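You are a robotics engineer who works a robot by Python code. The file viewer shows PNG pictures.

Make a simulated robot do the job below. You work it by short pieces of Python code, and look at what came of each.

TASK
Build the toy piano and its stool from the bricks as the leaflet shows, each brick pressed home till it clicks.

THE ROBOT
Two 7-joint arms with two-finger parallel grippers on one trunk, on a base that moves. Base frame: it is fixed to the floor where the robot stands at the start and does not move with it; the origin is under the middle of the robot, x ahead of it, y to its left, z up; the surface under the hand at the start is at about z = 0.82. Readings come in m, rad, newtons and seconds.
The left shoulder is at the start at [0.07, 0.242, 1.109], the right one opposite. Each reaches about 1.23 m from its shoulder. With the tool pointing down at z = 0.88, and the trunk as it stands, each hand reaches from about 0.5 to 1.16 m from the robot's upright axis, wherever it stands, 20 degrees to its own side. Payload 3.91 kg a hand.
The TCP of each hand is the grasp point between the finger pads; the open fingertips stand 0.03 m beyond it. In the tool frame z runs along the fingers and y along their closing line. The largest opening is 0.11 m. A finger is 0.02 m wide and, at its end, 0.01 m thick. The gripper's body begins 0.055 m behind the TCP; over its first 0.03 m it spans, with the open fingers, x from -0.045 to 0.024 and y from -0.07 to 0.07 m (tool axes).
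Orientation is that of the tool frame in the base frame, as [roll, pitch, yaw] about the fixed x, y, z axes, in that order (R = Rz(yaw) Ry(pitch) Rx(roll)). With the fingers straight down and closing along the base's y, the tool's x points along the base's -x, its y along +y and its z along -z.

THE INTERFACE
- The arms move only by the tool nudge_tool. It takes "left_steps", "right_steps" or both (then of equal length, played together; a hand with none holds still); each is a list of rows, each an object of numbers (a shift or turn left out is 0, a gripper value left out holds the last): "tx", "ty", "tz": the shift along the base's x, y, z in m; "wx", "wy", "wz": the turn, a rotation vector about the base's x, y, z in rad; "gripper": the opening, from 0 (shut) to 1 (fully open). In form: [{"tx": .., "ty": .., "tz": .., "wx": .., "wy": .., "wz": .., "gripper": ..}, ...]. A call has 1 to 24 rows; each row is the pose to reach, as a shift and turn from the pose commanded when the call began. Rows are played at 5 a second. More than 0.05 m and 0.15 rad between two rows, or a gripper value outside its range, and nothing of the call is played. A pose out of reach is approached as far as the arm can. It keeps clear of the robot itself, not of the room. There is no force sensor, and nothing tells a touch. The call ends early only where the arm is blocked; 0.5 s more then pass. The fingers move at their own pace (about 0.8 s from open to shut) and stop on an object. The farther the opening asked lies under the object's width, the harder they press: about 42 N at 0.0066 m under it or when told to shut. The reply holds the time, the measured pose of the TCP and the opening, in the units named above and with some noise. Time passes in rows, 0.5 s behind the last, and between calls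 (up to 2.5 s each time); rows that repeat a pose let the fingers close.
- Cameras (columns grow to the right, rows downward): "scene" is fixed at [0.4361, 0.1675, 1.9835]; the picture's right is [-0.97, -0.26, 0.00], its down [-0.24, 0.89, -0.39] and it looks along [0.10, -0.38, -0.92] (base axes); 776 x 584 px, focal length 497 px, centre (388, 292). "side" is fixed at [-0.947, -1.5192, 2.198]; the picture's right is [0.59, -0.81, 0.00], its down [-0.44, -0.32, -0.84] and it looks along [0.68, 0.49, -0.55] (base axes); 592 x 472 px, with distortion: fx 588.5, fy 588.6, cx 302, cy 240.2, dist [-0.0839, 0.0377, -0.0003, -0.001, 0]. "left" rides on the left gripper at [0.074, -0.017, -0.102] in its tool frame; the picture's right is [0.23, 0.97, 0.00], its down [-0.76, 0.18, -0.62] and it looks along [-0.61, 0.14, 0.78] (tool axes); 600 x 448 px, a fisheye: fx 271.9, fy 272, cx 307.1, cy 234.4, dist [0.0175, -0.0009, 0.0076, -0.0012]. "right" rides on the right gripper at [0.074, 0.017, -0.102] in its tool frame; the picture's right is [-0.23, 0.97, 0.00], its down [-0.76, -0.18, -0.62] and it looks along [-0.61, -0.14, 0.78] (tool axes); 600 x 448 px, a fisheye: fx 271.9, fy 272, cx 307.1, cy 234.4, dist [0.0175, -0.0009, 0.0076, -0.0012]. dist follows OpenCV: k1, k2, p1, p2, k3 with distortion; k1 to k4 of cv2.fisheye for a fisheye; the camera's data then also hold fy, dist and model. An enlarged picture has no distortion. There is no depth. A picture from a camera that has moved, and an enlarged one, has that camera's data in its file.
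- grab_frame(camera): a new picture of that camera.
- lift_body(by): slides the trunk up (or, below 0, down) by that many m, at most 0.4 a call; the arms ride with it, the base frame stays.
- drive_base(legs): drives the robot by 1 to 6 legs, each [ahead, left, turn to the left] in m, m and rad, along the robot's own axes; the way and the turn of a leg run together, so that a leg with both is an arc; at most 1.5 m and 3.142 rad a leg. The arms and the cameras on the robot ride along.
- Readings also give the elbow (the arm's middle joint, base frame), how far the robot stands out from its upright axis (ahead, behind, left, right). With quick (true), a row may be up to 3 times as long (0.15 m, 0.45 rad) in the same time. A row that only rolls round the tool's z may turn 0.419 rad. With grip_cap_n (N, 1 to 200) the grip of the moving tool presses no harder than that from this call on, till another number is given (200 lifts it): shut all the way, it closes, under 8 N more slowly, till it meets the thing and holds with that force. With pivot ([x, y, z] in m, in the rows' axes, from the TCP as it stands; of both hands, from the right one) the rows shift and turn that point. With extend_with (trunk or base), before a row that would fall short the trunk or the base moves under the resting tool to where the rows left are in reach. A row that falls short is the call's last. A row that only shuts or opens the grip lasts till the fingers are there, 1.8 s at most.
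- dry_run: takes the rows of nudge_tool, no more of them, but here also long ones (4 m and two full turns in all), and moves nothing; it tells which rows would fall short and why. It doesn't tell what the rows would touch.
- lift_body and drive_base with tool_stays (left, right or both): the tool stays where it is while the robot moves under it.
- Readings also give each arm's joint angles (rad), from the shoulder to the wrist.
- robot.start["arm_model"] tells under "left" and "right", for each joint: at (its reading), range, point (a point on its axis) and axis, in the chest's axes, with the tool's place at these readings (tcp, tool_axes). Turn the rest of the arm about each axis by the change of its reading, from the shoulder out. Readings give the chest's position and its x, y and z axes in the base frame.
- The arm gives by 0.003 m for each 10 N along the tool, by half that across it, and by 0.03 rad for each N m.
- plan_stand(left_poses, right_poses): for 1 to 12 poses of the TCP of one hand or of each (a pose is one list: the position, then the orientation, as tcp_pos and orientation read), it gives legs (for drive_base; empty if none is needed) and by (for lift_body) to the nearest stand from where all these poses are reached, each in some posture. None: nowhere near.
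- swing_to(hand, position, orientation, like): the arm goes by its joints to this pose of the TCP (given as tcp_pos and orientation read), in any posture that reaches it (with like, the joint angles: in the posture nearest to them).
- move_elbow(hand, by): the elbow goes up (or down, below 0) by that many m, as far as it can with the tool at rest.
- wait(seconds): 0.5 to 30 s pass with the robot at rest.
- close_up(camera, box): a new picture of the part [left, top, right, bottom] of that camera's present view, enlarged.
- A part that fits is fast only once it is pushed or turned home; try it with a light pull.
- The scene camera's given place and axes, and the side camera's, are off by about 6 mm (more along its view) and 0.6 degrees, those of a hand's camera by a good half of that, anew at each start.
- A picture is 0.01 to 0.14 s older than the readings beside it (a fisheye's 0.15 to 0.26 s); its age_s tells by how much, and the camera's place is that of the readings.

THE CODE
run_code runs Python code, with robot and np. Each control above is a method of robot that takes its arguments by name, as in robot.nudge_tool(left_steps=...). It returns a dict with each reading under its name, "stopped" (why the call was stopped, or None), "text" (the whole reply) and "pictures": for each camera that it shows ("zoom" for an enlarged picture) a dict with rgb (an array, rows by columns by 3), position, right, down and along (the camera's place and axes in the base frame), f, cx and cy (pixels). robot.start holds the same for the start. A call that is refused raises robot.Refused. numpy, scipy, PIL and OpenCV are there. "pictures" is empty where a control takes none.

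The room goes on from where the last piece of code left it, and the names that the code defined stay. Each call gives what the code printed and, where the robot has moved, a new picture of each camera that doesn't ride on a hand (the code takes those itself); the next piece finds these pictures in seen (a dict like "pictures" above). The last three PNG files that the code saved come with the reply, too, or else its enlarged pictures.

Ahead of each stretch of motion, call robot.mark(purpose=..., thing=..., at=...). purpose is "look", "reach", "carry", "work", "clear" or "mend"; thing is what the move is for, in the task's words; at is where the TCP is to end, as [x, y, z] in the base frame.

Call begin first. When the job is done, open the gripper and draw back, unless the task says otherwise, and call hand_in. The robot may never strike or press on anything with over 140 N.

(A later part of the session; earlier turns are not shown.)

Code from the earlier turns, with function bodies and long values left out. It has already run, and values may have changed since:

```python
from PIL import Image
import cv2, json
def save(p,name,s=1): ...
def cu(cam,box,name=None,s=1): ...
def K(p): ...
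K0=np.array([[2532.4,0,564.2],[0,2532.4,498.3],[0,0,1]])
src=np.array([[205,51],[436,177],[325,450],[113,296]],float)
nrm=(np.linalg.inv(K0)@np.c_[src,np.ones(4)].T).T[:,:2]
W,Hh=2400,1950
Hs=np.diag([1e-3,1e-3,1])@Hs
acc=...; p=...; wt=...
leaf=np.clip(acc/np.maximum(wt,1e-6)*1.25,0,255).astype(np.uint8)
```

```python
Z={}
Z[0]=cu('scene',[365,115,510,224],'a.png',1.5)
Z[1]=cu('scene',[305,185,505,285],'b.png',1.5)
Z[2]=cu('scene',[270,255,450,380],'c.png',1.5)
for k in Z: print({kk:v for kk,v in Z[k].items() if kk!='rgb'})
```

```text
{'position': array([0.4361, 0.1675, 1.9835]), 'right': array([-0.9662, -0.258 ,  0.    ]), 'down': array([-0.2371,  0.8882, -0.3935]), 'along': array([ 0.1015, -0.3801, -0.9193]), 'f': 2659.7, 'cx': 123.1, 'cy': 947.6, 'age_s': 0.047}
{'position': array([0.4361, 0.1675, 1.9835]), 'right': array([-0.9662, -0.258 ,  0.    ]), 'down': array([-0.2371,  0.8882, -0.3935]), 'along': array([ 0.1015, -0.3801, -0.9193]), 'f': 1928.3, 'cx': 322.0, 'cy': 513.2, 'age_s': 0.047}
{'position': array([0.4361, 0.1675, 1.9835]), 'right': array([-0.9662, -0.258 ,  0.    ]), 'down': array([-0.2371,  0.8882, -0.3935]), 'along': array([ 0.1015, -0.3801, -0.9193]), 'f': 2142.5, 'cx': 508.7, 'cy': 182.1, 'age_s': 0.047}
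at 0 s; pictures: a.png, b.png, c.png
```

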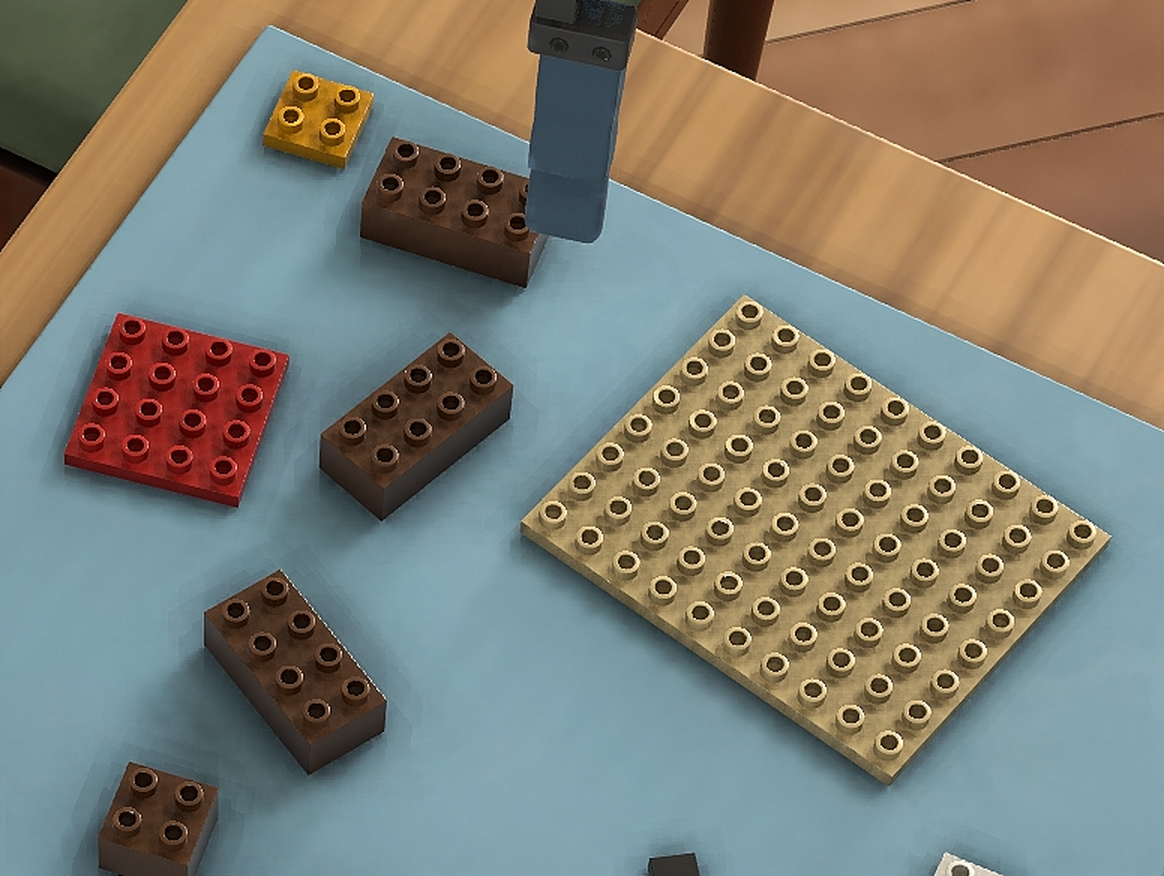

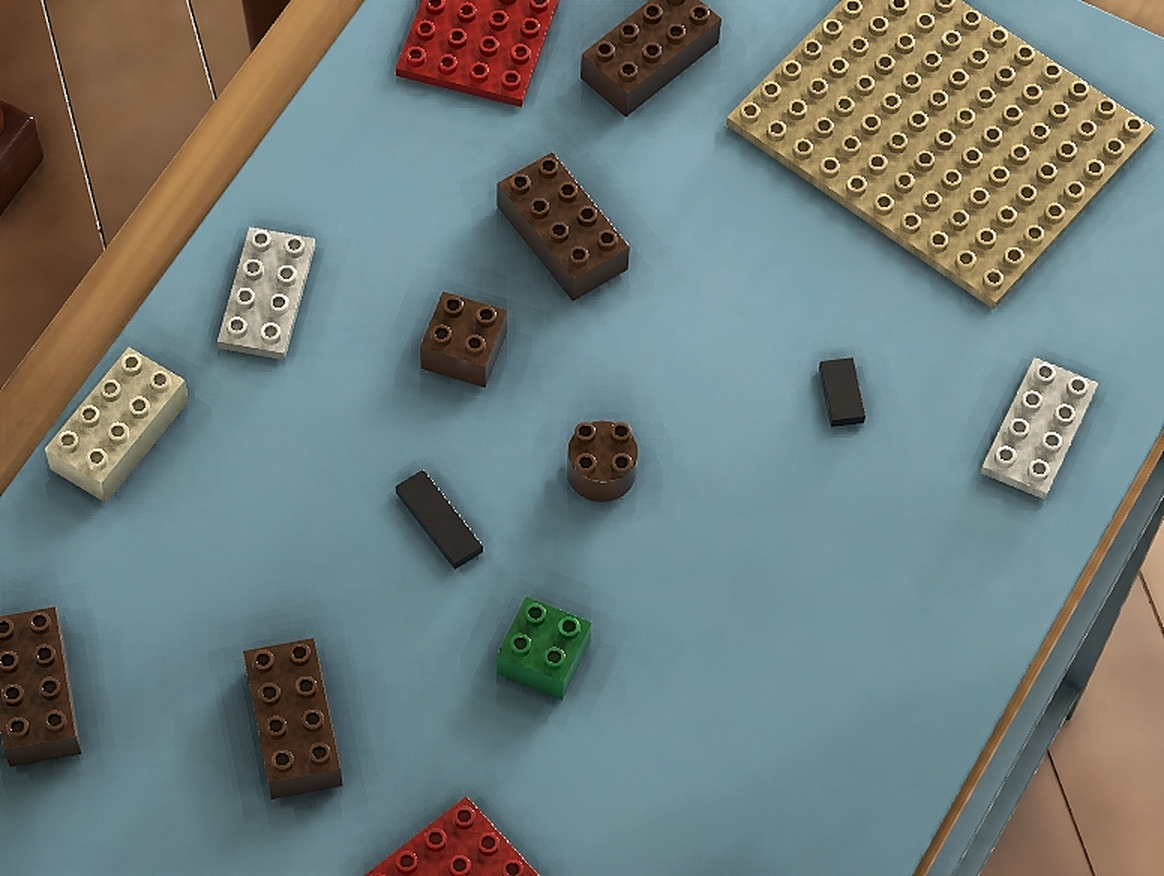

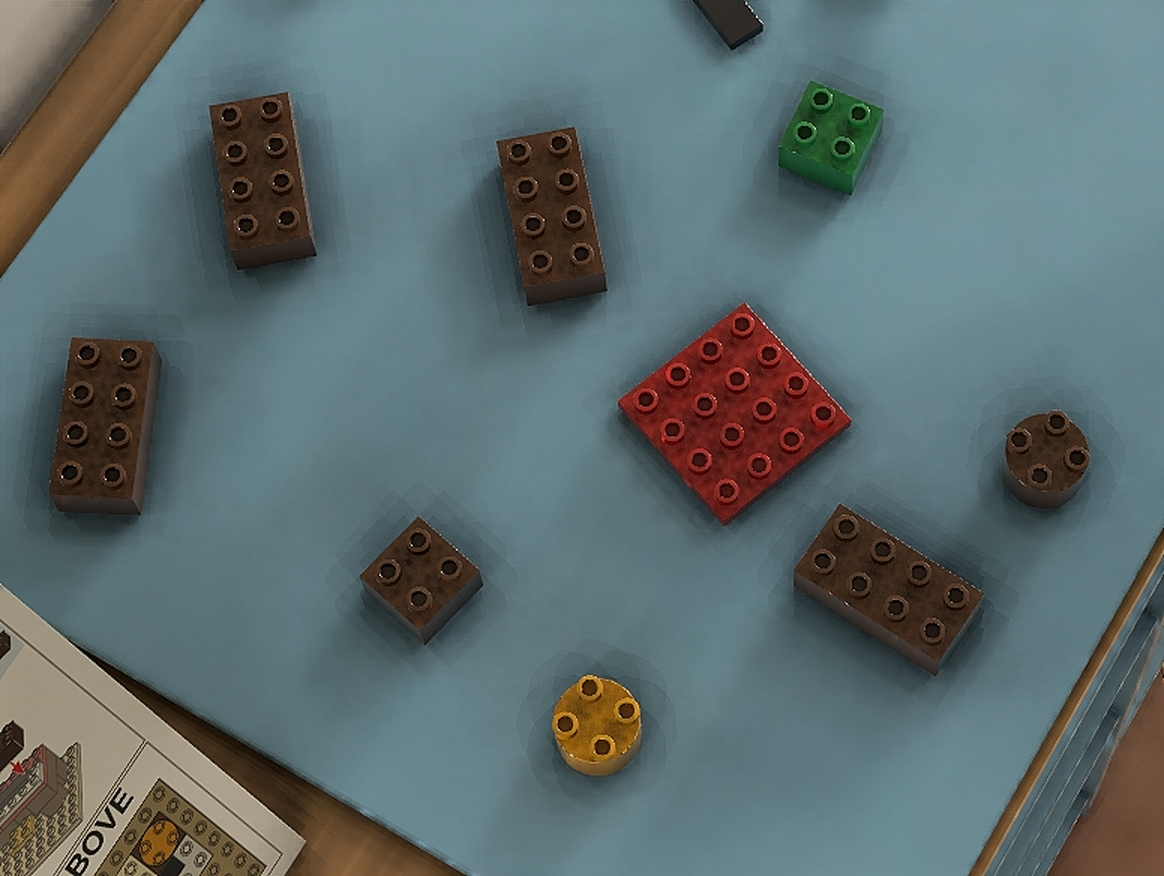

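```python
from scipy.spatial.transform import Rotation as Rot
from scipy.optimize import least_squares
def Rc(p): return np.array([p['right'],p['down'],p['along']]).T
def ray(p,uv):
    uv=np.atleast_2d(uv).astype(float)
    d=np.c_[(uv[:,0]-p['cx'])/p['f'],(uv[:,1]-p['cy'])/p.get('fy',p['f']),np.ones(len(uv))]
    return d@Rc(p).T
def hit(p,uv,z):
    d=ray(p,uv); return p['position']+d*((z-p['position'][2])/d[:,2])[:,None]
c=np.array([[749,312],[1083,531],[889,741],[553,511]])/1.5
for z in (0.82,0.83):
    P=hit(Z[0],c,z); print(P, np.linalg.norm(P[1]-P[0])/9,np.linalg.norm(P[2]-P[1])/7,np.linalg.norm(P[3]-P[2])/9,np.linalg.norm(P[0]-P[3])/7)
Z['r0']=cu('right',[190,0,310,120],'a.png',1.8); print({kk:v for kk,v in Z['r0'].items() if kk!='rgb'})
Z['r1']=cu('right',[190,110,330,230],'b.png',1.8); print({kk:v for kk,v in Z['r1'].items() if kk!='rgb'})
Z['s']=cu('side',[315,265,410,340],'c.png',2)
```

```text
[[ 0.48028542 -0.78582924  0.82      ]
 [ 0.3477358  -0.72306207  0.82      ]
 [ 0.39699078 -0.62045612  0.82      ]
 [ 0.5292318  -0.6833504   0.82      ]] 0.016295542423962497 0.016259398719442417 0.01627061913629164 0.016223981805595013
[[ 0.47990566 -0.77763561  0.83      ]
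 [ 0.34849526 -0.7154079   0.83      ]
 [ 0.39732691 -0.61368383  0.83      ]
 [ 0.52843135 -0.67603754  0.83      ]] 0.016155486193417046 0.01611965313526157 0.0161307771153523 0.016084540621189383
{'position': array([ 0.4589, -0.609 ,  1.2458]), 'right': array([2.276e-01, 9.737e-01, 4.000e-04]), 'down': array([ 0.7629, -0.1785,  0.6214]), 'along': array([ 0.6052, -0.1411, -0.7835]), 'f': 758.0, 'cx': 529.0, 'cy': 937.7, 'age_s': 0.207}
{'position': array([ 0.4589, -0.609 ,  1.2458]), 'right': array([2.276e-01, 9.737e-01, 4.000e-04]), 'down': array([ 0.7629, -0.1785,  0.6214]), 'along': array([ 0.6052, -0.1411, -0.7835]), 'f': 1028.0, 'cx': 506.8, 'cy': 577.5, 'age_s': 0.207}
at 0 s; pictures: a.png, b.png, c.png
```

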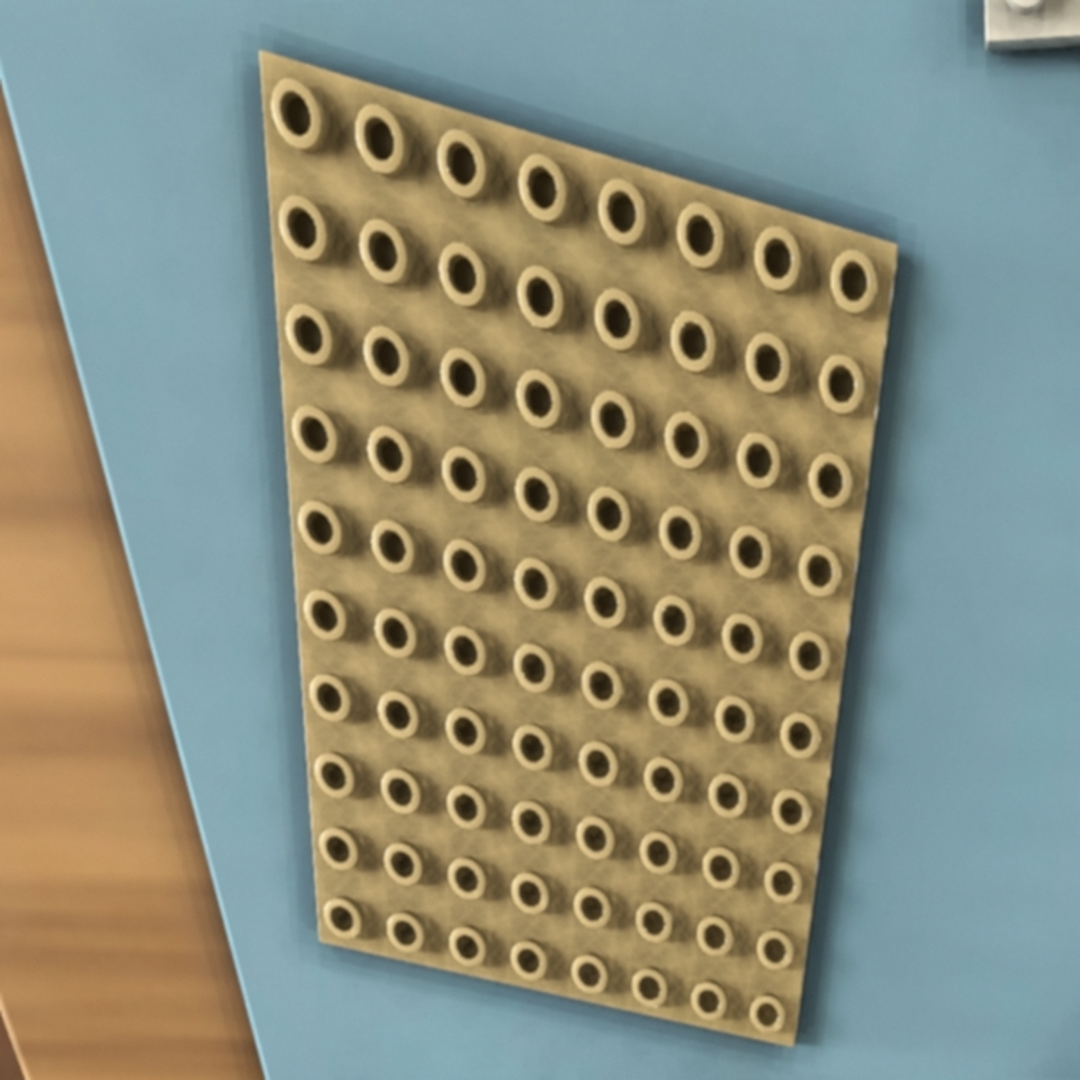

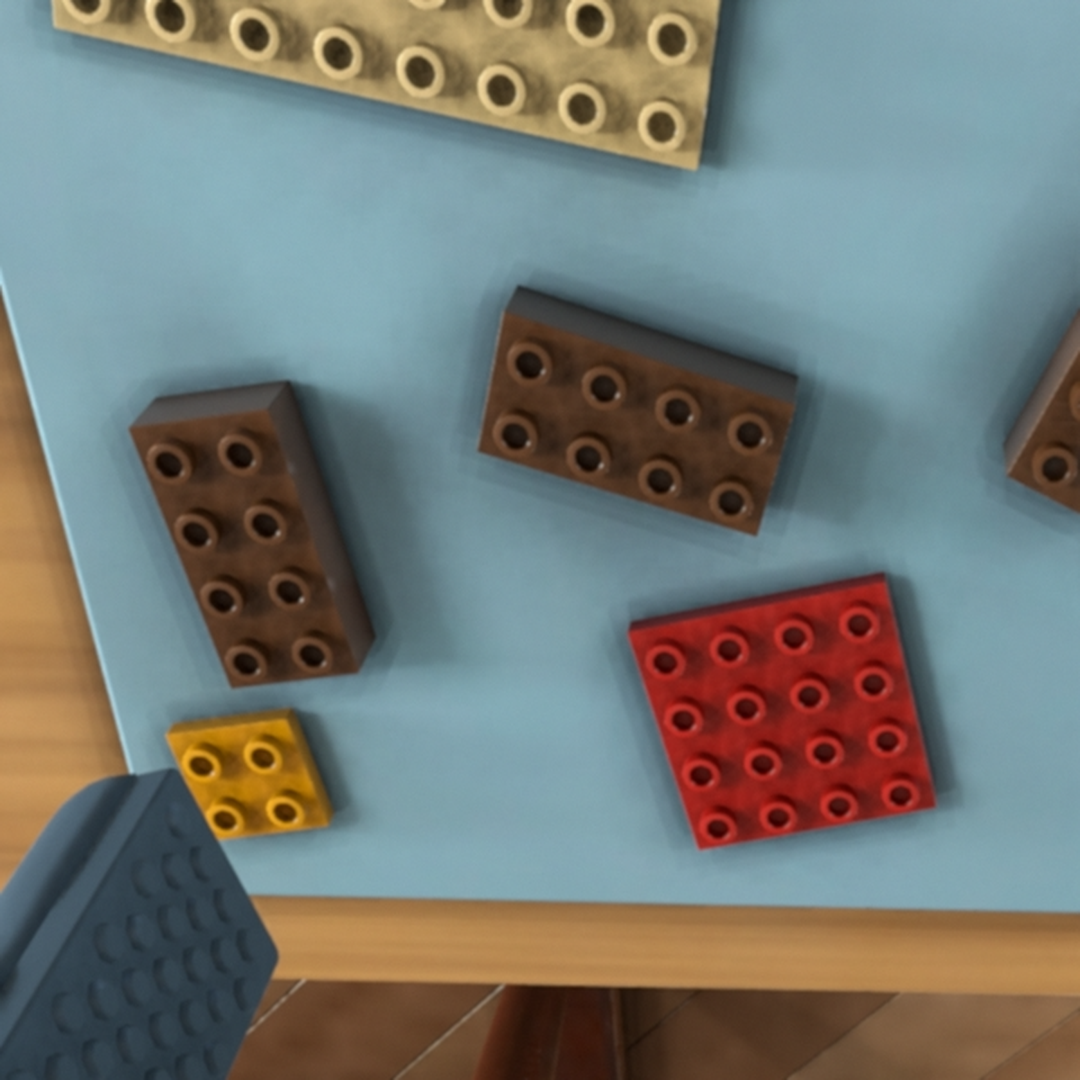

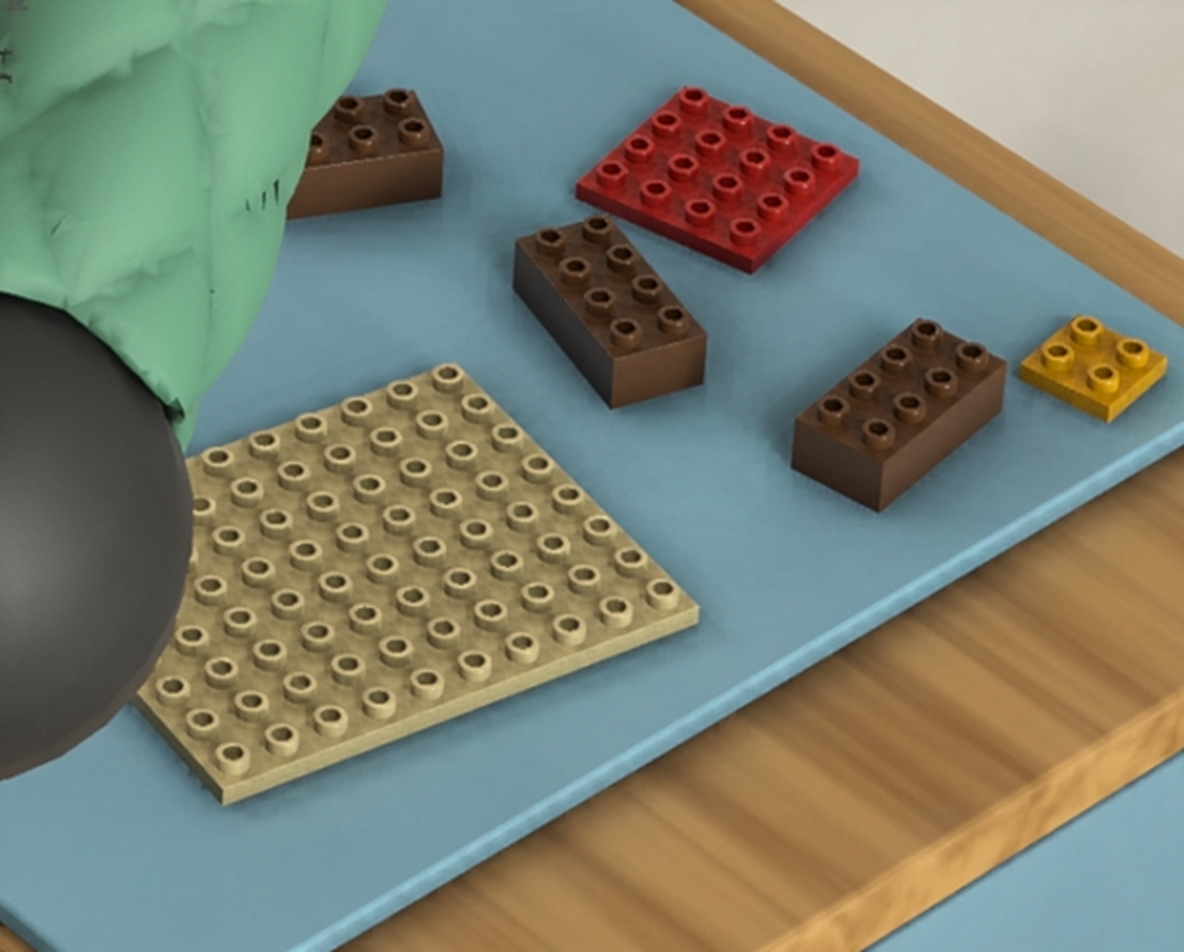

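```python
lib=r'''
import numpy as np, cv2
from PIL import Image
from scipy.spatial.transform import Rotation as Rot
from scipy.optimize import least_squares
from scipy.ndimage import map_coordinates, gaussian_filter
PITCH=0.016
def Rz(a): return np.array([[np.cos(a),-np.sin(a),0],[np.sin(a),np.cos(a),0],[0,0,1.]])
def orth(R):
    U,_,V=np.linalg.svd(R); return U@V
class Cam:
    def __init__(s,p,corr=None):
        s.p=p; s.rgb=p['rgb']; s.f=p['f']; s.fy=p.get('fy',p['f']); s.cx=p['cx']; s.cy=p['cy']
        s.R0=orth(np.array([p['right'],p['down'],p['along']]).T); s.t0=np.array(p['position'],float)
        s.fish=p.get('model')=='fisheye'; s.dist=p.get('dist'); s._g=None
        s.set(corr)
    def set(s,corr):
        if corr is None: corr=np.zeros(6)
        s.R=s.R0@Rot.from_rotvec(corr[3:6]).as_matrix(); s.t=s.t0+s.R0@corr[:3]; return s
    def proj(s,P):
        P=np.asarray(P,float); sh=P.shape[:-1]; X=(P.reshape(-1,3)-s.t)@s.R
        if s.fish:
            r=np.hypot(X[:,0],X[:,1])+1e-12; th=np.arctan2(r,X[:,2]); k=s.dist
            td=th*(1+k[0]*th**2+k[1]*th**4+k[2]*th**6+k[3]*th**8); x=X[:,0]*td/r; y=X[:,1]*td/r
        else: x=X[:,0]/X[:,2]; y=X[:,1]/X[:,2]
        return np.stack([x*s.f+s.cx,y*s.fy+s.cy],-1).reshape(*sh,2)
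    def hit(s,uv,z):
        uv=np.atleast_2d(uv).astype(float)
        d=np.c_[(uv[:,0]-s.cx)/s.f,(uv[:,1]-s.cy)/s.fy,np.ones(len(uv))]@s.R.T
        return s.t+d*((z-s.t[2])/d[:,2])[:,None]
    @property
    def g(s):
        if s._g is None: s._g=np.log(s.rgb.astype(np.float32)@np.float32([.45,.4,.15])+12)
        return s._g
    def samp(s,P,img=None):
        # picture coordinates: pixel i covers i..i+1
        uv=s.proj(P).astype(np.float32)-0.5
        return cv2.remap(s.g if img is None else img,uv[...,0],uv[...,1],cv2.INTER_LINEAR,borderMode=cv2.BORDER_CONSTANT,borderValue=0)
    def inside(s,P,m=0):
        uv=s.proj(P); h,w=s.rgb.shape[:2]
        return (uv[...,0]>m)&(uv[...,0]<w-m)&(uv[...,1]>m)&(uv[...,1]<h-m)
def grid(nu,nv):
    return np.array([[(i-(nu-1)/2)*PITCH,(j-(nv-1)/2)*PITCH,0] for i in range(nu) for j in range(nv)])
RIN,ROUT=0.0029,0.0047
def ring(cam,P,search=0.003,res=0.00015,R=np.eye(3)):
    n=int((ROUT+search)/res)+1; a=np.arange(-n,n+1)*res
    G=P+np.stack(list(np.meshgrid(a,a))+[np.zeros((len(a),len(a)))],-1)@R.T
    im=cam.samp(G)
    m=int(ROUT/res); b=np.arange(-m,m+1)*res; rr=np.hypot(*np.meshgrid(b,b))
    T=np.clip((rr-RIN)/0.0005+0.5,0,1).astype(np.float32); M=((rr<ROUT-0.0003)&(rr>0.0012)).astype(np.float32)
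    Tz=(T-(T*M).sum()/M.sum())*M
    num=cv2.matchTemplate(im,Tz,cv2.TM_CCORR); s1=cv2.matchTemplate(im,M,cv2.TM_CCORR); s2=cv2.matchTemplate(im*im,M,cv2.TM_CCORR)
    var=np.maximum(s2-s1*s1/M.sum(),0)+M.sum()*0.03**2
    sc=num/np.sqrt(var*(Tz**2).sum())
    j,i=np.unravel_index(np.argmax(sc),sc.shape); q=sc[j,i]
    if not(0<i<sc.shape[1]-1 and 0<j<sc.shape[0]-1): return P,0.
    di=(sc[j,i-1]-sc[j,i+1])/(2*(sc[j,i-1]-2*q+sc[j,i+1])); dj=(sc[j-1,i]-sc[j+1,i])/(2*(sc[j-1,i]-2*q+sc[j+1,i]))
    c=P+R@np.array([(i+di-(n-m))*res,(j+dj-(n-m))*res,0])
    # refine on the hole's edge
    th=np.linspace(0,2*np.pi,48,endpoint=False); D=np.c_[np.cos(th),np.sin(th),0*th]
    rs=np.arange(RIN-0.0009,RIN+0.0009,0.00004)
    for it in range(2):
        pr=cam.samp(c+(D@R.T)[:,None,:]*rs[None,:,None]); pr=gaussian_filter(pr,(0.7,2),mode=('wrap','nearest'))
        g=np.gradient(pr,axis=1); g=np.maximum(g-0.5*g.max(1,keepdims=True),0)+1e-12
        w=g.max(1); r=(g*rs).sum(1)/g.sum(1); w=np.minimum(w/np.median(w),1.)
        A=np.c_[D[:,:2],np.ones(48)]; ww=w.copy()
        for k in range(4):
            x=np.linalg.lstsq(A*ww[:,None],r*ww,rcond=None)[0]; e=r-A@x; ww=w/np.sqrt(1+(e/0.0001)**2)
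        c=c+R@np.array([x[0],x[1],0])
    ring.r=x[2]
    return c,float(q)
def rigid2(A,B,w=None):
    w=np.ones(len(A)) if w is None else w
    a=np.average(A[:,:2],0,w); b=np.average(B[:,:2],0,w); X=A[:,:2]-a; Y=B[:,:2]-b
    ang=np.arctan2((w*(X[:,0]*Y[:,1]-X[:,1]*Y[:,0])).sum(),(w*(X*Y).sum(1)).sum())
    return b-Rz(ang)[:2,:2]@a,ang
def find(cam,L,xy,yaw,z,search=0.003,qmin=0.55):
    P=L@Rz(yaw).T+[xy[0],xy[1],z]; out=[]
    for k in range(len(L)):
        box=P[k]+np.array([[1,0,0],[-1,0,0],[0,1,0],[0,-1,0]])*ROUT
        if not cam.inside(box).all(): continue
        c,q=ring(cam,P[k],search)
        if q>qmin: out.append((k,c,q,cam.proj(c),ring.r))
    return out
def topview(cam,xy,z,half=0.06,res=0.00015,yaw=0):
    a=np.arange(-half,half,res); X,Y=np.meshgrid(a,-a)
    G=np.stack([X,Y,0*X],-1)@Rz(yaw).T+[xy[0],xy[1],z]
    return cam.samp(G,cam.rgb)
'''
open('lib.py','w').write(lib); exec(lib)
# name: (nu,nv,height, zoom index, first stud px, px of the stud at the other end of the same long row)
BH,PH=0.0192,0.0064
init={
'base':(10,8,PH,0,[(749,312),(1083,531),(889,741),(553,511)]),
'oplate':(2,2,PH,0,[(305,83),(347,96),(333,129),(291,116)]),
'b1':(4,2,BH,0,[(406,151),(533,190),(517,223),(391,184)]),
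'b2':(4,2,BH,0,[(353,428),(450,349),(483,376),(385,455)]),
'b3':(4,2,BH,0,[(275,587),(356,688),(316,711),(235,610)]),
'red1':(4,4,PH,0,[(131,327),(263,359),(224,468),(91,434)]),
's1':(2,2,BH,1,[(452,304),(486,314),(476,343),(441,333)]),
'w1':(4,2,PH,1,[(260,238),(237,324),(271,330),(294,244)]),
'w2':(4,2,PH,1,[(1044,372),(1005,454),(1039,467),(1078,384)]),
'cream':(4,2,BH,1,[(131,363),(68,439),(96,457),(160,380)]),
'leg1':(2,2,BH,1,[(585,431),(621,431),(621,462),(586,462)]),
'green':(2,2,BH,2,[(821,98),(859,113),(843,147),(805,131)]),
'b4':(4,2,BH,2,[(519,151),(540,261),(581,254),(560,143)]),
'b5':(4,2,BH,2,[(229,115),(246,225),(287,218),(270,108)]),
'b6':(4,2,BH,2,[(87,353),(70,473),(112,475),(129,355)]),
'b7':(4,2,BH,2,[(846,526),(956,596),(933,629),(823,559)]),
'red2':(4,4,PH,2,[(742,324),(824,413),(727,490),(646,399)]),
's2':(2,2,BH,2,[(419,541),(450,567),(419,598),(388,571)]),
'leg2':(2,2,BH,2,[(1057,422),(1077,457),(1040,475),(1019,439)]),
'oround':(2,2,BH,2,[(590,687),(627,710),(603,747),(566,723)]),
}
ZM=0.826; SH=0.0036
parts={}
for n,(nu,nv,h,zi,px) in init.items():
    cam=Cam(Z[zi]); P=cam.hit(np.array(px)/1.5,ZM+h+SH)
    d=(P[1]-P[0])+(P[2]-P[3]); yaw=np.arctan2(d[1],d[0]); xy=P.mean(0)[:2]
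    L=grid(nu,nv); o=find(cam,L,xy,yaw,ZM+h+SH)
    A=L[[k[0] for k in o]];B=np.array([k[1] for k in o]); xy,yaw=rigid2(A,B)
    e=(A@Rz(yaw).T)[:,:2]+xy-B[:,:2]
    sc=np.sqrt(((B-B.mean(0))**2).sum()/((A-A.mean(0))**2).sum())
    parts[n]=dict(nu=nu,nv=nv,h=h,xy=xy,yaw=yaw)
    print(n,len(o),xy.round(4),round(np.degrees(yaw),1),'rms mm',round(1e3*np.sqrt((e**2).mean()),3),'scale',round(sc,4),'q',round(np.mean([k[2] for k in o]),2),'r',round(1e3*np.mean([k[4] for k in o]),2), 'dist',round(np.hypot(*xy),3))
```

```text
base 80 [ 0.4384 -0.691 ] 154.5 rms mm 0.169 scale 1.0038 q 0.93 r 2.96 dist 0.818
oplate 4 [ 0.6499 -0.8232] 174.5 rms mm 0.049 scale 1.0043 q 0.94 r 2.94 dist 1.049
b1 7 [ 0.5895 -0.7899] 173.7 rms mm 0.049 scale 1.0024 q 0.94 r 2.91 dist 0.986
b2 8 [ 0.5824 -0.6948] -121.7 rms mm 0.052 scale 1.0029 q 0.94 r 2.93 dist 0.907
b3 8 [ 0.5983 -0.5852] 138.8 rms mm 0.07 scale 1.0042 q 0.94 r 2.94 dist 0.837
red1 16 [ 0.6663 -0.6849] 178.0 rms mm 0.08 scale 1.0037 q 0.96 r 2.94 dist 0.956
s1 4 [ 0.627  -0.5136] 176.2 rms mm 0.049 scale 1.0021 q 0.92 r 2.89 dist 0.81
w1 8 [ 0.7236 -0.518 ] 93.3 rms mm 0.054 scale 1.0018 q 0.92 r 2.93 dist 0.89
w2 8 [ 0.3615 -0.54  ] 79.0 rms mm 0.065 scale 1.004 q 0.92 r 2.96 dist 0.65
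cream 8 [ 0.7676 -0.4294] 71.4 rms mm 0.088 scale 1.0045 q 0.91 r 2.94 dist 0.88
leg1 4 [ 0.5499 -0.4678] -164.9 rms mm 0.054 scale 1.0048 q 0.94 r 2.88 dist 0.722
green 4 [ 0.5519 -0.3705] 171.1 rms mm 0.084 scale 1.0087 q 0.93 r 2.93 dist 0.665
b4 8 [ 0.6491 -0.3094] 116.7 rms mm 0.076 scale 1.0044 q 0.93 r 2.91 dist 0.719
b5 8 [ 0.7632 -0.2948] 116.1 rms mm 0.08 scale 1.0048 q 0.91 r 2.91 dist 0.818
b6 8 [ 0.7882 -0.1816] 102.0 rms mm 0.047 scale 1.0025 q 0.9 r 2.9 dist 0.809
b7 8 [ 0.4848 -0.1953] 161.3 rms mm 0.057 scale 1.0015 q 0.87 r 2.93 dist 0.523
red2 16 [ 0.5591 -0.2507] 145.2 rms mm 0.073 scale 1.0028 q 0.94 r 2.93 dist 0.613
s2 4 [ 0.6537 -0.1539] 153.1 rms mm 0.059 scale 1.0017 q 0.88 r 2.9 dist 0.672
leg2 4 [ 0.4395 -0.26  ] 131.2 rms mm 0.043 scale 1.0017 q 0.9 r 2.93 dist 0.511
oround 4 [ 0.5747 -0.1168] 162.9 rms mm 0.025 scale 1.0024 q 0.93 r 2.94 dist 0.586
at 0 s; pictures: none, as the robot has not moved
```

```python
lib2=r'''
CORR={k:np.zeros(6) for k in ('scene','side','left','right')}
NAT={}
def native(camera):
    p=robot.grab_frame(camera=camera)['pictures'][camera]; NAT[camera]=p; return p
def zoom_on(camera,P,margin=0.012,minw=None,nat=None):
    p=dict(NAT[camera] if nat is None else nat); c=Cam(p,CORR[camera])
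    P=np.atleast_2d(P); Q=np.concatenate([P+np.array([a,b,0])*margin for a in(-1,1) for b in (-1,1)])
    uv=c.proj(Q)
    if camera=='side':
        x=(uv-[c.cx,c.cy])/c.f; r2=(x**2).sum(1,keepdims=True); uv=x*(1-0.0839*r2+0.0377*r2**2)*c.f+[c.cx,c.cy]
    h,w=p['rgb'].shape[:2]; lo=uv.min(0); hi=uv.max(0); m=(lo+hi)/2; s=np.maximum(hi-lo,minw or w/7)
    lo=np.maximum(m-s/2,0); hi=np.minimum(m+s/2,[w,h])
    r=robot.close_up(camera=camera,box=[float(lo[0]),float(lo[1]),float(hi[0]),float(hi[1])])
    c=Cam(r['pictures']['zoom'],CORR[camera]); c.name=camera; c.read={k:v for k,v in r.items() if k not in('pictures','text')}
    return c
def studs(n):
    q=parts[n]; return grid(q['nu'],q['nv'])@Rz(q['yaw']).T+[q['xy'][0],q['xy'][1],ZM+q['h']+SH]
def coarse(cam,P,search=0.02,res=0.0004):
    c=P.mean(0); half=np.abs(P-c)[:,:2].max()+0.006; m=int(half/res); n=m+int(search/res)
    a=np.arange(-n,n+1)*res; G=c+np.stack(list(np.meshgrid(a,a))+[np.zeros((len(a),len(a)))],-1)
    im=cam.samp(G); b=np.arange(-m,m+1)*res; X,Y=np.meshgrid(b,b)
    rr=np.min([np.hypot(X-(p-c)[0],Y-(p-c)[1]) for p in P],0)
    T=np.where(rr<RIN-0.0003,-1.,0)/np.sum(rr<RIN-0.0003); M=(rr>RIN+0.0002)&(rr<ROUT-0.0002); T=(T+M/M.sum()).astype(np.float32)
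    sc=cv2.matchTemplate(im,T,cv2.TM_CCORR); j,i=np.unravel_index(np.argmax(sc),sc.shape)
    return np.array([(i-(n-m))*res,(j-(n-m))*res]),sc[j,i]
'''
open('lib2.py','w').write(lib2); exec(lib2)
for k in CORR: native(k)
print(Z['r0'].keys())
OBS=[]
vis={'scene':list(parts),'right':['base','b1','b2','b3','red1','s1','leg1','green','red2','b4','leg2','b7','w2','oround','s2'],
 'left':['b5','b6','cream','w1'],'side':['base','oplate','b1','b2','red1','b6','b5','b4','red2','s2','oround','b7','green','leg2']}
for camn,l in vis.items():
  for n in l:
    P=studs(n)
    try: cam=zoom_on(camn,P,0.025 if camn!='scene' else 0.012)
    except Exception as e: print(camn,n,e); continue
    d,s=coarse(cam,P,0.004 if camn=='scene' else 0.02); q=parts[n]
    o=find(cam,grid(q['nu'],q['nv']),q['xy']+d,q['yaw'],ZM+q['h']+SH,qmin=0.7)
    print(camn,n,(d*1e3).round(1),round(s,2),len(o),round(cam.f))
    OBS.append((camn,cam,n,o))
print(cam.read)
```

```text
dict_keys(['position', 'right', 'down', 'along', 'f', 'cx', 'cy', 'age_s', 'rgb'])
scene base [0. 0.] 1.05 80 2617
scene oplate [0. 0.] 1.11 4 2617
scene b1 [0. 0.] 1.18 7 2617
scene b2 [0. 0.] 1.23 8 2617
scene b3 [0. 0.] 1.22 8 2620
scene red1 [0. 0.] 1.02 16 2620
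scene s1 [0. 0.] 1.13 4 2617
scene w1 [0. 0.] 0.9 8 2620
scene w2 [0. 0.] 0.88 8 2617
scene cream [0. 0.] 0.88 8 2617
scene leg1 [0. 0.] 1.13 4 2617
scene green [0. 0.] 1.06 4 2617
scene b4 [0. 0.] 0.98 8 2617
scene b5 [0. 0.] 1.03 8 2617
scene b6 [0. 0.] 0.97 8 2620
scene b7 [0. 0.] 0.81 8 2617
scene red2 [0. 0.] 0.82 16 2620
scene s2 [0. 0.] 0.89 4 2620
scene leg2 [ 0.  -0.4] 0.83 4 2617
scene oround [0. 0.] 0.85 4 2620
right base [ 5.2 -8. ] 1.02 80 731
right b1 [ 6.8 -7.6] 1.26 8 1538
right b2 [ 6.  -6.8] 1.19 8 1615
right b3 [ 5.2 -6.4] 1.1 8 1591
right red1 [ 6.  -6.4] 1.11 16 1795
right s1 [ 4.8 -6.4] 1.11 4 1532
right leg1 [ 4.4 -6.8] 1.04 4 1184
right green [ 3.2 -7.2] 1.17 4 922
right red2 [ 2.8 -7.6] 0.6 16 352
right b4 [ 2.8 -6.8] 1.06 8 921
right leg2 [ 2.8 -8. ] 1.25 4 455
right b7 [ 2.4 -8.4] 1.08 8 412
right w2 [17.2  8.8] 0.64 0 1399
right oround [ 1.6 -9.2] 0.64 4 351
right s2 [ 2. -8.] 0.5 4 313
left b5 [ 2.8 -3.6] 1.31 8 942
left b6 [ 2.4 -2.8] 0.98 8 1112
left cream [ 3.6 -3.6] 0.95 8 401
left w1 [ 4.  -3.6] 1.01 8 482
side base [18.   5.6] 0.48 66 3293
side oplate [19.6  7.6] 0.63 4 3284
side b1 [19.2  7.2] 0.81 8 3287
side b2 [18.8  7.2] 0.82 8 3300
side red1 [19.2  8. ] 0.67 16 3297
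side b6 [18.4 12. ] 0.78 8 3313
side b5 [18.4 10.8] 0.71 8 3313
side b4 [17.6 10. ] 0.75 8 3310
side red2 [16.4  9.2] 0.66 16 3306
side s2 [17.2 10.8] 0.83 4 3310
side oround [16.  10.4] 0.7 4 3303
side b7 [16.   8.8] 1.02 8 3306
side green [17.2  8.4] 0.83 4 3306
side leg2 [16.  8.] 0.74 3 3303
{'stopped': None, '5.61 times; it has an f, cx and cy of its own': ''}
at 0 s; pictures: 083_zoom.png, 084_zoom.png, 085_zoom.png
```

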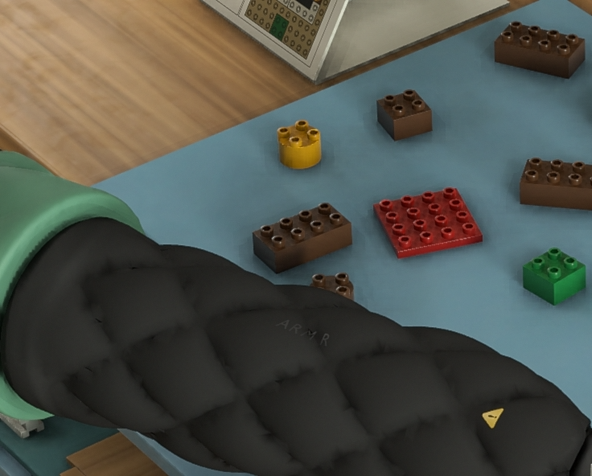

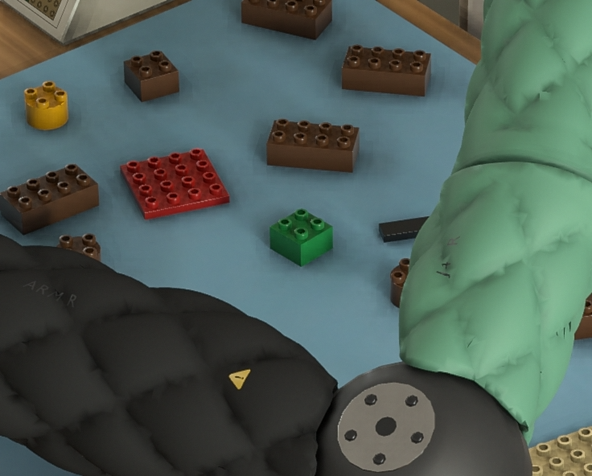

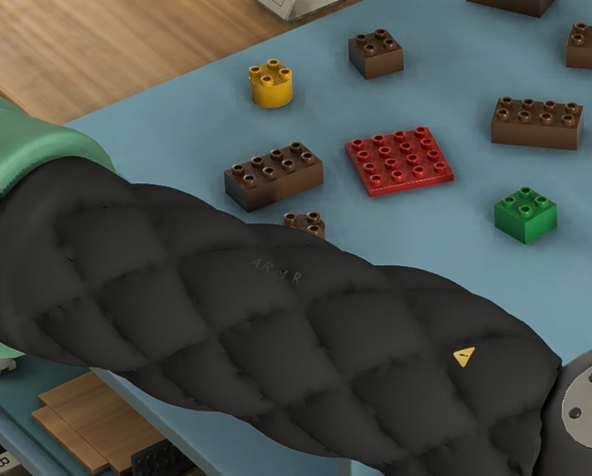

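```python
names=list(parts); cams=['scene','side','left','right']
def unpack(x):
    C={c:x[6*i:6*i+6] for i,c in enumerate(cams)}; zb,zp,zbase,pit=x[24:28]
    return C,zb,zp,zbase,pit,{n:x[28+3*i:31+3*i] for i,n in enumerate(names)}
def resid(x,show=False):
    C,zb,zp,zbase,pit,Q=unpack(x); r=[]
    for camn,cam,n,o in OBS:
        if not o: continue
        q=parts[n]; z=zbase if n=='base' else (zb if q['h']==BH else zp)
        P=(pit*grid(q['nu'],q['nv'])[[k[0] for k in o]])@Rz(Q[n][2]).T+[Q[n][0],Q[n][1],z]
        cam.set(C[camn]); H=cam.hit(np.array([k[3] for k in o]),z); e=(H-P)[:,:2]/(0.0002 if camn=='side' else 0.0001)
        if show: print(camn,n,np.sqrt((e**2).mean()).round(2),end='; ')
        r.append((e/(1+(e/2)**2)**.25).ravel())
    for c in cams:
        s=1 if c in('scene','side') else 0.55
        r.append(C[c][:3]/(0.004*s)); r.append(C[c][3:]/(0.007*s))
    r.append([(pit-1)/PS])
    return np.concatenate(r)
x0=np.r_[np.zeros(24),ZM+BH+SH,ZM+PH+SH,ZM+PH+SH,1,np.concatenate([[*parts[n]['xy'],parts[n]['yaw']] for n in names])]
for PS in (0.05,1e-5):
    s=least_squares(resid,x0,x_scale=0.001); C,zb,zp,zbase,pit,Q=unpack(s.x)
    cov=np.linalg.inv(s.jac.T@s.jac); sd=np.sqrt(np.diag(cov))
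    print(s.cost,zb,zp,zbase,pit,zb-zp,sd[24:31]); 
    for c in cams: print(c,(C[c][:3]*1e3).round(1),np.degrees(C[c][3:]).round(2))
resid(s.x,True)
for n in names: print(n,Q[n][:2].round(4),np.degrees(Q[n][2]).round(1))
```

```text
88.16697019205506 0.8520406290267853 0.8392207385649014 0.8391921380023359 1.0002609612124564 0.01281989046188392 [0.00172397 0.00173785 0.00173763 0.00174767 0.00144561 0.00143989
 0.00152485]
scene [ 0.1 -8.5  1.8] [-0.12 -0.13 -0.32]
side [-1.4 -0.9 -0.8] [-0.21  0.09  0.01]
left [ 0.9 -0.9  0.8] [-0.01 -0.19 -0.18]
right [ 1.2  0.1 -0.4] [-0.03  0.3   0.22]
88.18101334133247 0.8521963387653251 0.8393798020928357 0.8393512310822792 1.0000000085384981 0.012816536672489387 [1.37258525e-03 1.37284510e-03 1.37241446e-03 9.99983650e-06
 1.44371893e-03 1.36976148e-03 1.52504960e-03]
scene [ 0.2 -8.6  2. ] [-0.12 -0.13 -0.32]
side [-1.4 -0.9 -0.3] [-0.21  0.09  0.01]
left [ 0.9 -0.9  0.7] [-0.01 -0.18 -0.18]
right [ 1.2  0.1 -0.5] [-0.03  0.3   0.22]
scene base 0.47; scene oplate 0.31; scene b1 0.59; scene b2 0.55; scene b3 0.41; scene red1 0.38; scene s1 0.38; scene w1 0.36; scene w2 0.3; scene cream 0.41; scene leg1 0.45; scene green 0.78; scene b4 0.39; scene b5 0.36; scene b6 0.34; scene b7 0.51; scene red2 0.39; scene s2 0.42; scene leg2 0.32; scene oround 0.69; right base 0.27; right b1 0.18; right b2 0.29; right b3 0.19; right red1 0.17; right s1 0.32; right leg1 0.32; right green 0.49; right red2 0.5; right b4 0.39; right leg2 0.32; right b7 0.45; right oround 1.28; right s2 0.48; left b5 0.19; left b6 0.17; left cream 0.27; left w1 0.23; side base 0.26; side oplate 0.32; side b1 0.26; side b2 0.29; side red1 0.24; side b6 0.47; side b5 0.63; side b4 0.54; side red2 0.38; side s2 0.42; side oround 0.45; side b7 0.47; side green 0.39; side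 leg2 0.3; base [ 0.4447 -0.6944] 154.9
oplate [ 0.6562 -0.8246] 174.9
b1 [ 0.5959 -0.7917] 174.1
b2 [ 0.5882 -0.6971] -121.3
b3 [ 0.6035 -0.5879] 139.1
red1 [ 0.6718 -0.6868] 178.5
s1 [ 0.6316 -0.5165] 176.2
w1 [ 0.728  -0.5202] 93.6
w2 [ 0.3672 -0.5445] 79.3
cream [ 0.7714 -0.4318] 71.7
leg1 [ 0.5546 -0.4714] -164.4
green [ 0.5559 -0.3744] 171.3
b4 [ 0.6526 -0.3129] 116.9
b5 [ 0.7662 -0.2977] 116.5
b6 [ 0.7906 -0.1847] 102.3
b7 [ 0.4881 -0.2003] 161.6
red2 [ 0.5625 -0.255 ] 145.4
s2 [ 0.6563 -0.1579] 153.3
leg2 [ 0.4433 -0.265 ] 131.8
oround [ 0.5772 -0.1215] 163.0
at 0 s; pictures: none, as the robot has not moved
```

```python
for c in cams: CORR[c]=C[c].copy()
for n in names: parts[n]['xy']=Q[n][:2].copy(); parts[n]['yaw']=Q[n][2]
ZST=zp
# view a side face head-on: sample the vertical plane of the face
def faceview(cam,n,side,gap=0.0):
    q=parts[n]; R=Rz(q['yaw']); hu,hv=q['nu']*PITCH/2-gap,q['nv']*PITCH/2-gap
    nrm,tan,d,l={0:(R[:,0],R[:,1],hu,hv),1:(R[:,1],-R[:,0],hv,hu),2:(-R[:,0],-R[:,1],hu,hv),3:(-R[:,1],R[:,0],hv,hu)}[side]
    a=np.arange(-l-0.005,l+0.005,0.0001); zz=np.arange(0.005,-0.03,-0.0001); zt=ZST+q['h']-PH
    G=np.r_[q['xy'],zt]+nrm*d+a[None,:,None]*tan+zz[:,None,None]*np.array([0,0,1.])
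    return cam.samp(G,cam.rgb),zz,nrm@(cam.t-np.r_[q['xy'],zt])
for camn,cam,n,o in OBS:
    if n in('b1','b2','red1','base','b6') and camn in('side','scene'):
        cam.set(CORR[camn])
        for sd_ in range(4):
            im,zz,fc=faceview(cam,n,sd_)
            if fc<0.4: continue
            pr=np.median(im[:,70:-70].astype(float),1); g=np.linalg.norm(np.gradient(gaussian_filter(pr,(2,0)),axis=0),axis=1)
            pk=[i for i in range(1,len(g)-1) if g[i]>g[i-1] and g[i]>=g[i+1] and g[i]>0.7]
            print(camn,n,sd_,round(fc,2),[(round(zz[i]*1e3,1),round(g[i],1)) for i in pk])
for n,px in (('t2',(449,227)),('t3',(380,248))):
    P=Cam(NAT['scene'],CORR['scene']).hit(px,0.836); cam=zoom_on('scene',P,0.03); parts[n]=dict(xy=P[0,:2],cam=cam,h=PH,nu=int(n[1]),nv=1)
    print(n,P)
ims=[topview(parts[n]['cam'],parts[n]['xy'],ZST-0.0036,0.035,0.0001) for n in('t2','t3')]
Image.fromarray(np.hstack(ims)).save('a.png')
```

```text
scene base 3 0.77 [(np.float64(3.8), np.float64(1.0)), (np.float64(2.6), np.float64(1.3)), (np.float64(1.2), np.float64(1.0)), (np.float64(0.8), np.float64(1.0)), (np.float64(-1.1), np.float64(1.1)), (np.float64(-2.3), np.float64(1.3)), (np.float64(-3.9), np.float64(7.5)), (np.float64(-10.0), np.float64(5.6)), (np.float64(-11.3), np.float64(1.7)), (np.float64(-13.3), np.float64(0.9)), (np.float64(-14.7), np.float64(0.8)), (np.float64(-16.0), np.float64(1.1)), (np.float64(-18.4), np.float64(0.9)), (np.float64(-20.3), np.float64(0.8)), (np.float64(-21.0), np.float64(0.9)), (np.float64(-21.7), np.float64(0.9)), (np.float64(-23.1), np.float64(0.9)), (np.float64(-24.0), np.float64(0.8)), (np.float64(-26.2), np.float64(0.8)), (np.float64(-27.6), np.float64(0.7))]
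scene b1 3 0.93 [(np.float64(4.1), np.float64(3.7)), (np.float64(2.1), np.float64(2.8)), (np.float64(-4.0), np.float64(1.5)), (np.float64(-21.5), np.float64(1.1)), (np.float64(-22.7), np.float64(5.4)), (np.float64(-25.3), np.float64(0.7)), (np.float64(-26.4), np.float64(0.8))]
scene b2 2 0.65 [(np.float64(-3.5), np.float64(1.3)), (np.float64(-21.0), np.float64(0.9)), (np.float64(-22.5), np.float64(4.3))]
scene b2 3 0.57 [(np.float64(4.5), np.float64(0.7)), (np.float64(3.5), np.float64(1.1)), (np.float64(-2.0), np.float64(0.7)), (np.float64(-3.3), np.float64(1.7)), (np.float64(-4.5), np.float64(0.7)), (np.float64(-20.6), np.float64(1.3)), (np.float64(-22.3), np.float64(7.0)), (np.float64(-27.2), np.float64(0.7))]
scene red1 3 0.84 [(np.float64(4.7), np.float64(2.7)), (np.float64(3.1), np.float64(1.4)), (np.float64(-2.7), np.float64(1.0)), (np.float64(-3.9), np.float64(4.7)), (np.float64(-9.9), np.float64(5.3)), (np.float64(-12.0), np.float64(0.9)), (np.float64(-14.9), np.float64(1.7)), (np.float64(-16.8), np.float64(1.6)), (np.float64(-19.1), np.float64(1.1)), (np.float64(-19.4), np.float64(1.1)), (np.float64(-21.4), np.float64(1.0)), (np.float64(-22.5), np.float64(0.8))]
scene b6 0 0.41 [(np.float64(-2.8), np.float64(1.1)), (np.float64(-3.3), np.float64(1.1)), (np.float64(-21.9), np.float64(0.9)), (np.float64(-22.4), np.float64(0.9))]
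side base 0 0.91 [(np.float64(-4.1), np.float64(4.4)), (np.float64(-9.9), np.float64(2.1))]
side base 1 1.34 [(np.float64(4.6), np.float64(0.9)), (np.float64(-3.3), np.float64(4.5)), (np.float64(-4.8), np.float64(1.3)), (np.float64(-7.0), np.float64(0.7)), (np.float64(-10.0), np.float64(8.7)), (np.float64(-11.6), np.float64(1.7)), (np.float64(-13.9), np.float64(1.4))]
side b1 0 1.46 [(np.float64(4.7), np.float64(1.7)), (np.float64(3.6), np.float64(2.1)), (np.float64(-1.1), np.float64(0.8)), (np.float64(-4.2), np.float64(0.9)), (np.float64(-22.7), np.float64(7.8)), (np.float64(-26.7), np.float64(1.0)), (np.float64(-27.9), np.float64(0.8)), (np.float64(-29.2), np.float64(0.7))]
side b1 1 0.88 [(np.float64(3.0), np.float64(1.0)), (np.float64(-3.5), np.float64(2.5)), (np.float64(-22.6), np.float64(2.8))]
side b2 0 1.5 [(np.float64(4.7), np.float64(1.9)), (np.float64(3.3), np.float64(1.0)), (np.float64(-0.9), np.float64(1.3)), (np.float64(-3.4), np.float64(3.5)), (np.float64(-4.9), np.float64(1.1)), (np.float64(-22.8), np.float64(4.2)), (np.float64(-25.2), np.float64(0.9)), (np.float64(-25.9), np.float64(0.9)), (np.float64(-26.5), np.float64(0.9)), (np.float64(-27.1), np.float64(1.0))]
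side b2 3 0.88 [(np.float64(0.9), np.float64(0.8)), (np.float64(-2.5), np.float64(0.8)), (np.float64(-4.2), np.float64(1.6)), (np.float64(-22.3), np.float64(4.7))]
side red1 0 1.6 [(np.float64(4.5), np.float64(2.4)), (np.float64(3.7), np.float64(1.9)), (np.float64(2.8), np.float64(2.5)), (np.float64(0.3), np.float64(1.0)), (np.float64(-0.3), np.float64(1.0)), (np.float64(-1.2), np.float64(0.9)), (np.float64(-4.0), np.float64(3.9)), (np.float64(-9.8), np.float64(6.3)), (np.float64(-13.7), np.float64(1.3)), (np.float64(-25.2), np.float64(3.7)), (np.float64(-28.6), np.float64(1.5))]
side red1 1 0.87 [(np.float64(4.7), np.float64(0.7)), (np.float64(-9.7), np.float64(2.9)), (np.float64(-14.0), np.float64(0.9)), (np.float64(-14.5), np.float64(0.9)), (np.float64(-15.5), np.float64(0.7))]
side b6 1 1.98 [(np.float64(4.1), np.float64(2.5)), (np.float64(2.3), np.float64(1.3)), (np.float64(-3.5), np.float64(1.0)), (np.float64(-22.9), np.float64(4.3)), (np.float64(-28.5), np.float64(0.7))]
side b6 2 0.93 [(np.float64(4.7), np.float64(1.8)), (np.float64(2.2), np.float64(0.8)), (np.float64(1.8), np.float64(0.8)), (np.float64(-3.8), np.float64(1.6)), (np.float64(-22.5), np.float64(2.0))]
t2 [[ 0.45992502 -0.53657979  0.836     ]]
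t3 [[ 0.61997115 -0.42739009  0.836     ]]
at 0 s; pictures: a.png
```

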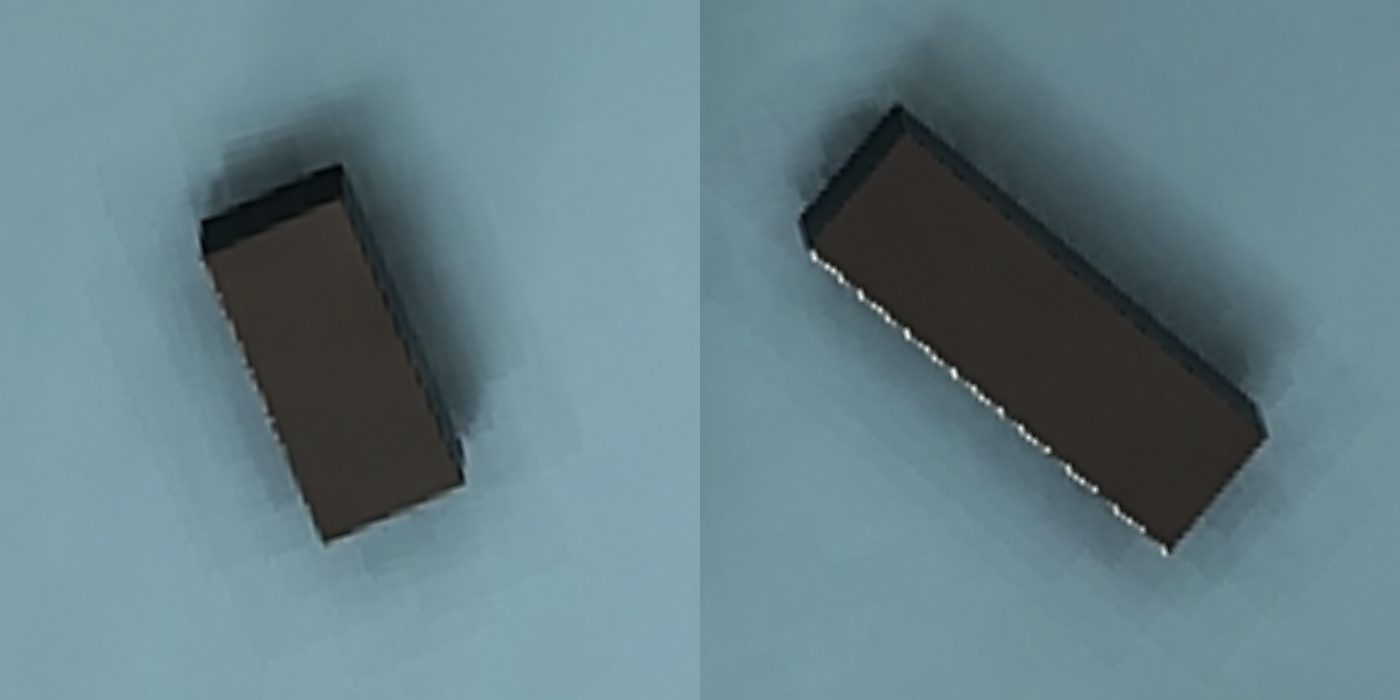

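```python
ZM=ZST-PH-SH
parts['t2']['xy']=parts['t2']['xy']+[-0.00157,-0.00235]; parts['t2']['yaw']=np.radians(-66.8)
parts['t3']['xy']=parts['t3']['xy']+[-0.00115,0.0005]; parts['t3']['yaw']=np.radians(-40)
S=robot.start
def toolR(psi): return Rz(psi)@np.diag([-1.,1,-1])
def pose_of(r,h='right'): return np.array(r[h+'_tcp_pos']),Rot.from_euler('xyz',r[h+'_orientation']).as_matrix()
p0,R0=pose_of(S)
ims=[]
for sgn in(-1,1):
    P=np.array([p0+R0@[x,sgn*y,z] for x in(-.01,.01) for y in(.055,.065) for z in (0.0,.03)])
    cam=zoom_on('right',P,0.003); im=cam.rgb.copy()
    for q in cam.proj(P): cv2.circle(im,(int(q[0]),int(q[1])),3,(255,0,0),-1)
    ims.append(im); print(cam.f)
Image.fromarray(np.hstack(ims)).save('a.png')
for n,ps in (('leg1',-74),('leg2',-48),('oplate',-5),('b7',-18),('b6',-78),('oround',-17),('base',-25),('base',-115),('w2',-100),('b1',-6)):
    t=np.r_[parts[n]['xy'],0.862]-p0
    r=robot.dry_run(right_steps=[dict(tx=t[0],ty=t[1],tz=t[2]+0.08,wz=np.radians(ps)),dict(tx=t[0],ty=t[1],tz=t[2],wz=np.radians(ps))])
    print(n,r['text'])
```

```text
1573.4
1494.8
leg1 every row is in reach
leg2 right hand would fall short: row 1, 2 (row 1: joint 4 at its end (1 is at the shoulder); short by 0.057 m and 0.105 rad; the last pose is in reach with the trunk moved by 0.1 m; with extend_with the robot looks for a place from which the rows are in reach)
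oplate right hand would fall short: row 1, 2 (row 1: joint 7 at its end (1 is at the shoulder); short by 0.055 m and 0.017 rad; another posture of the arm reaches the last pose; with extend_with the robot looks for a place from which the rows are in reach)
b7 every row is in reach
b6 every row is in reach
oround every row is in reach
base every row is in reach
base every row is in reach
w2 every row is in reach
b1 every row is in reach
at 0 s; pictures: scene, side, a.png
```

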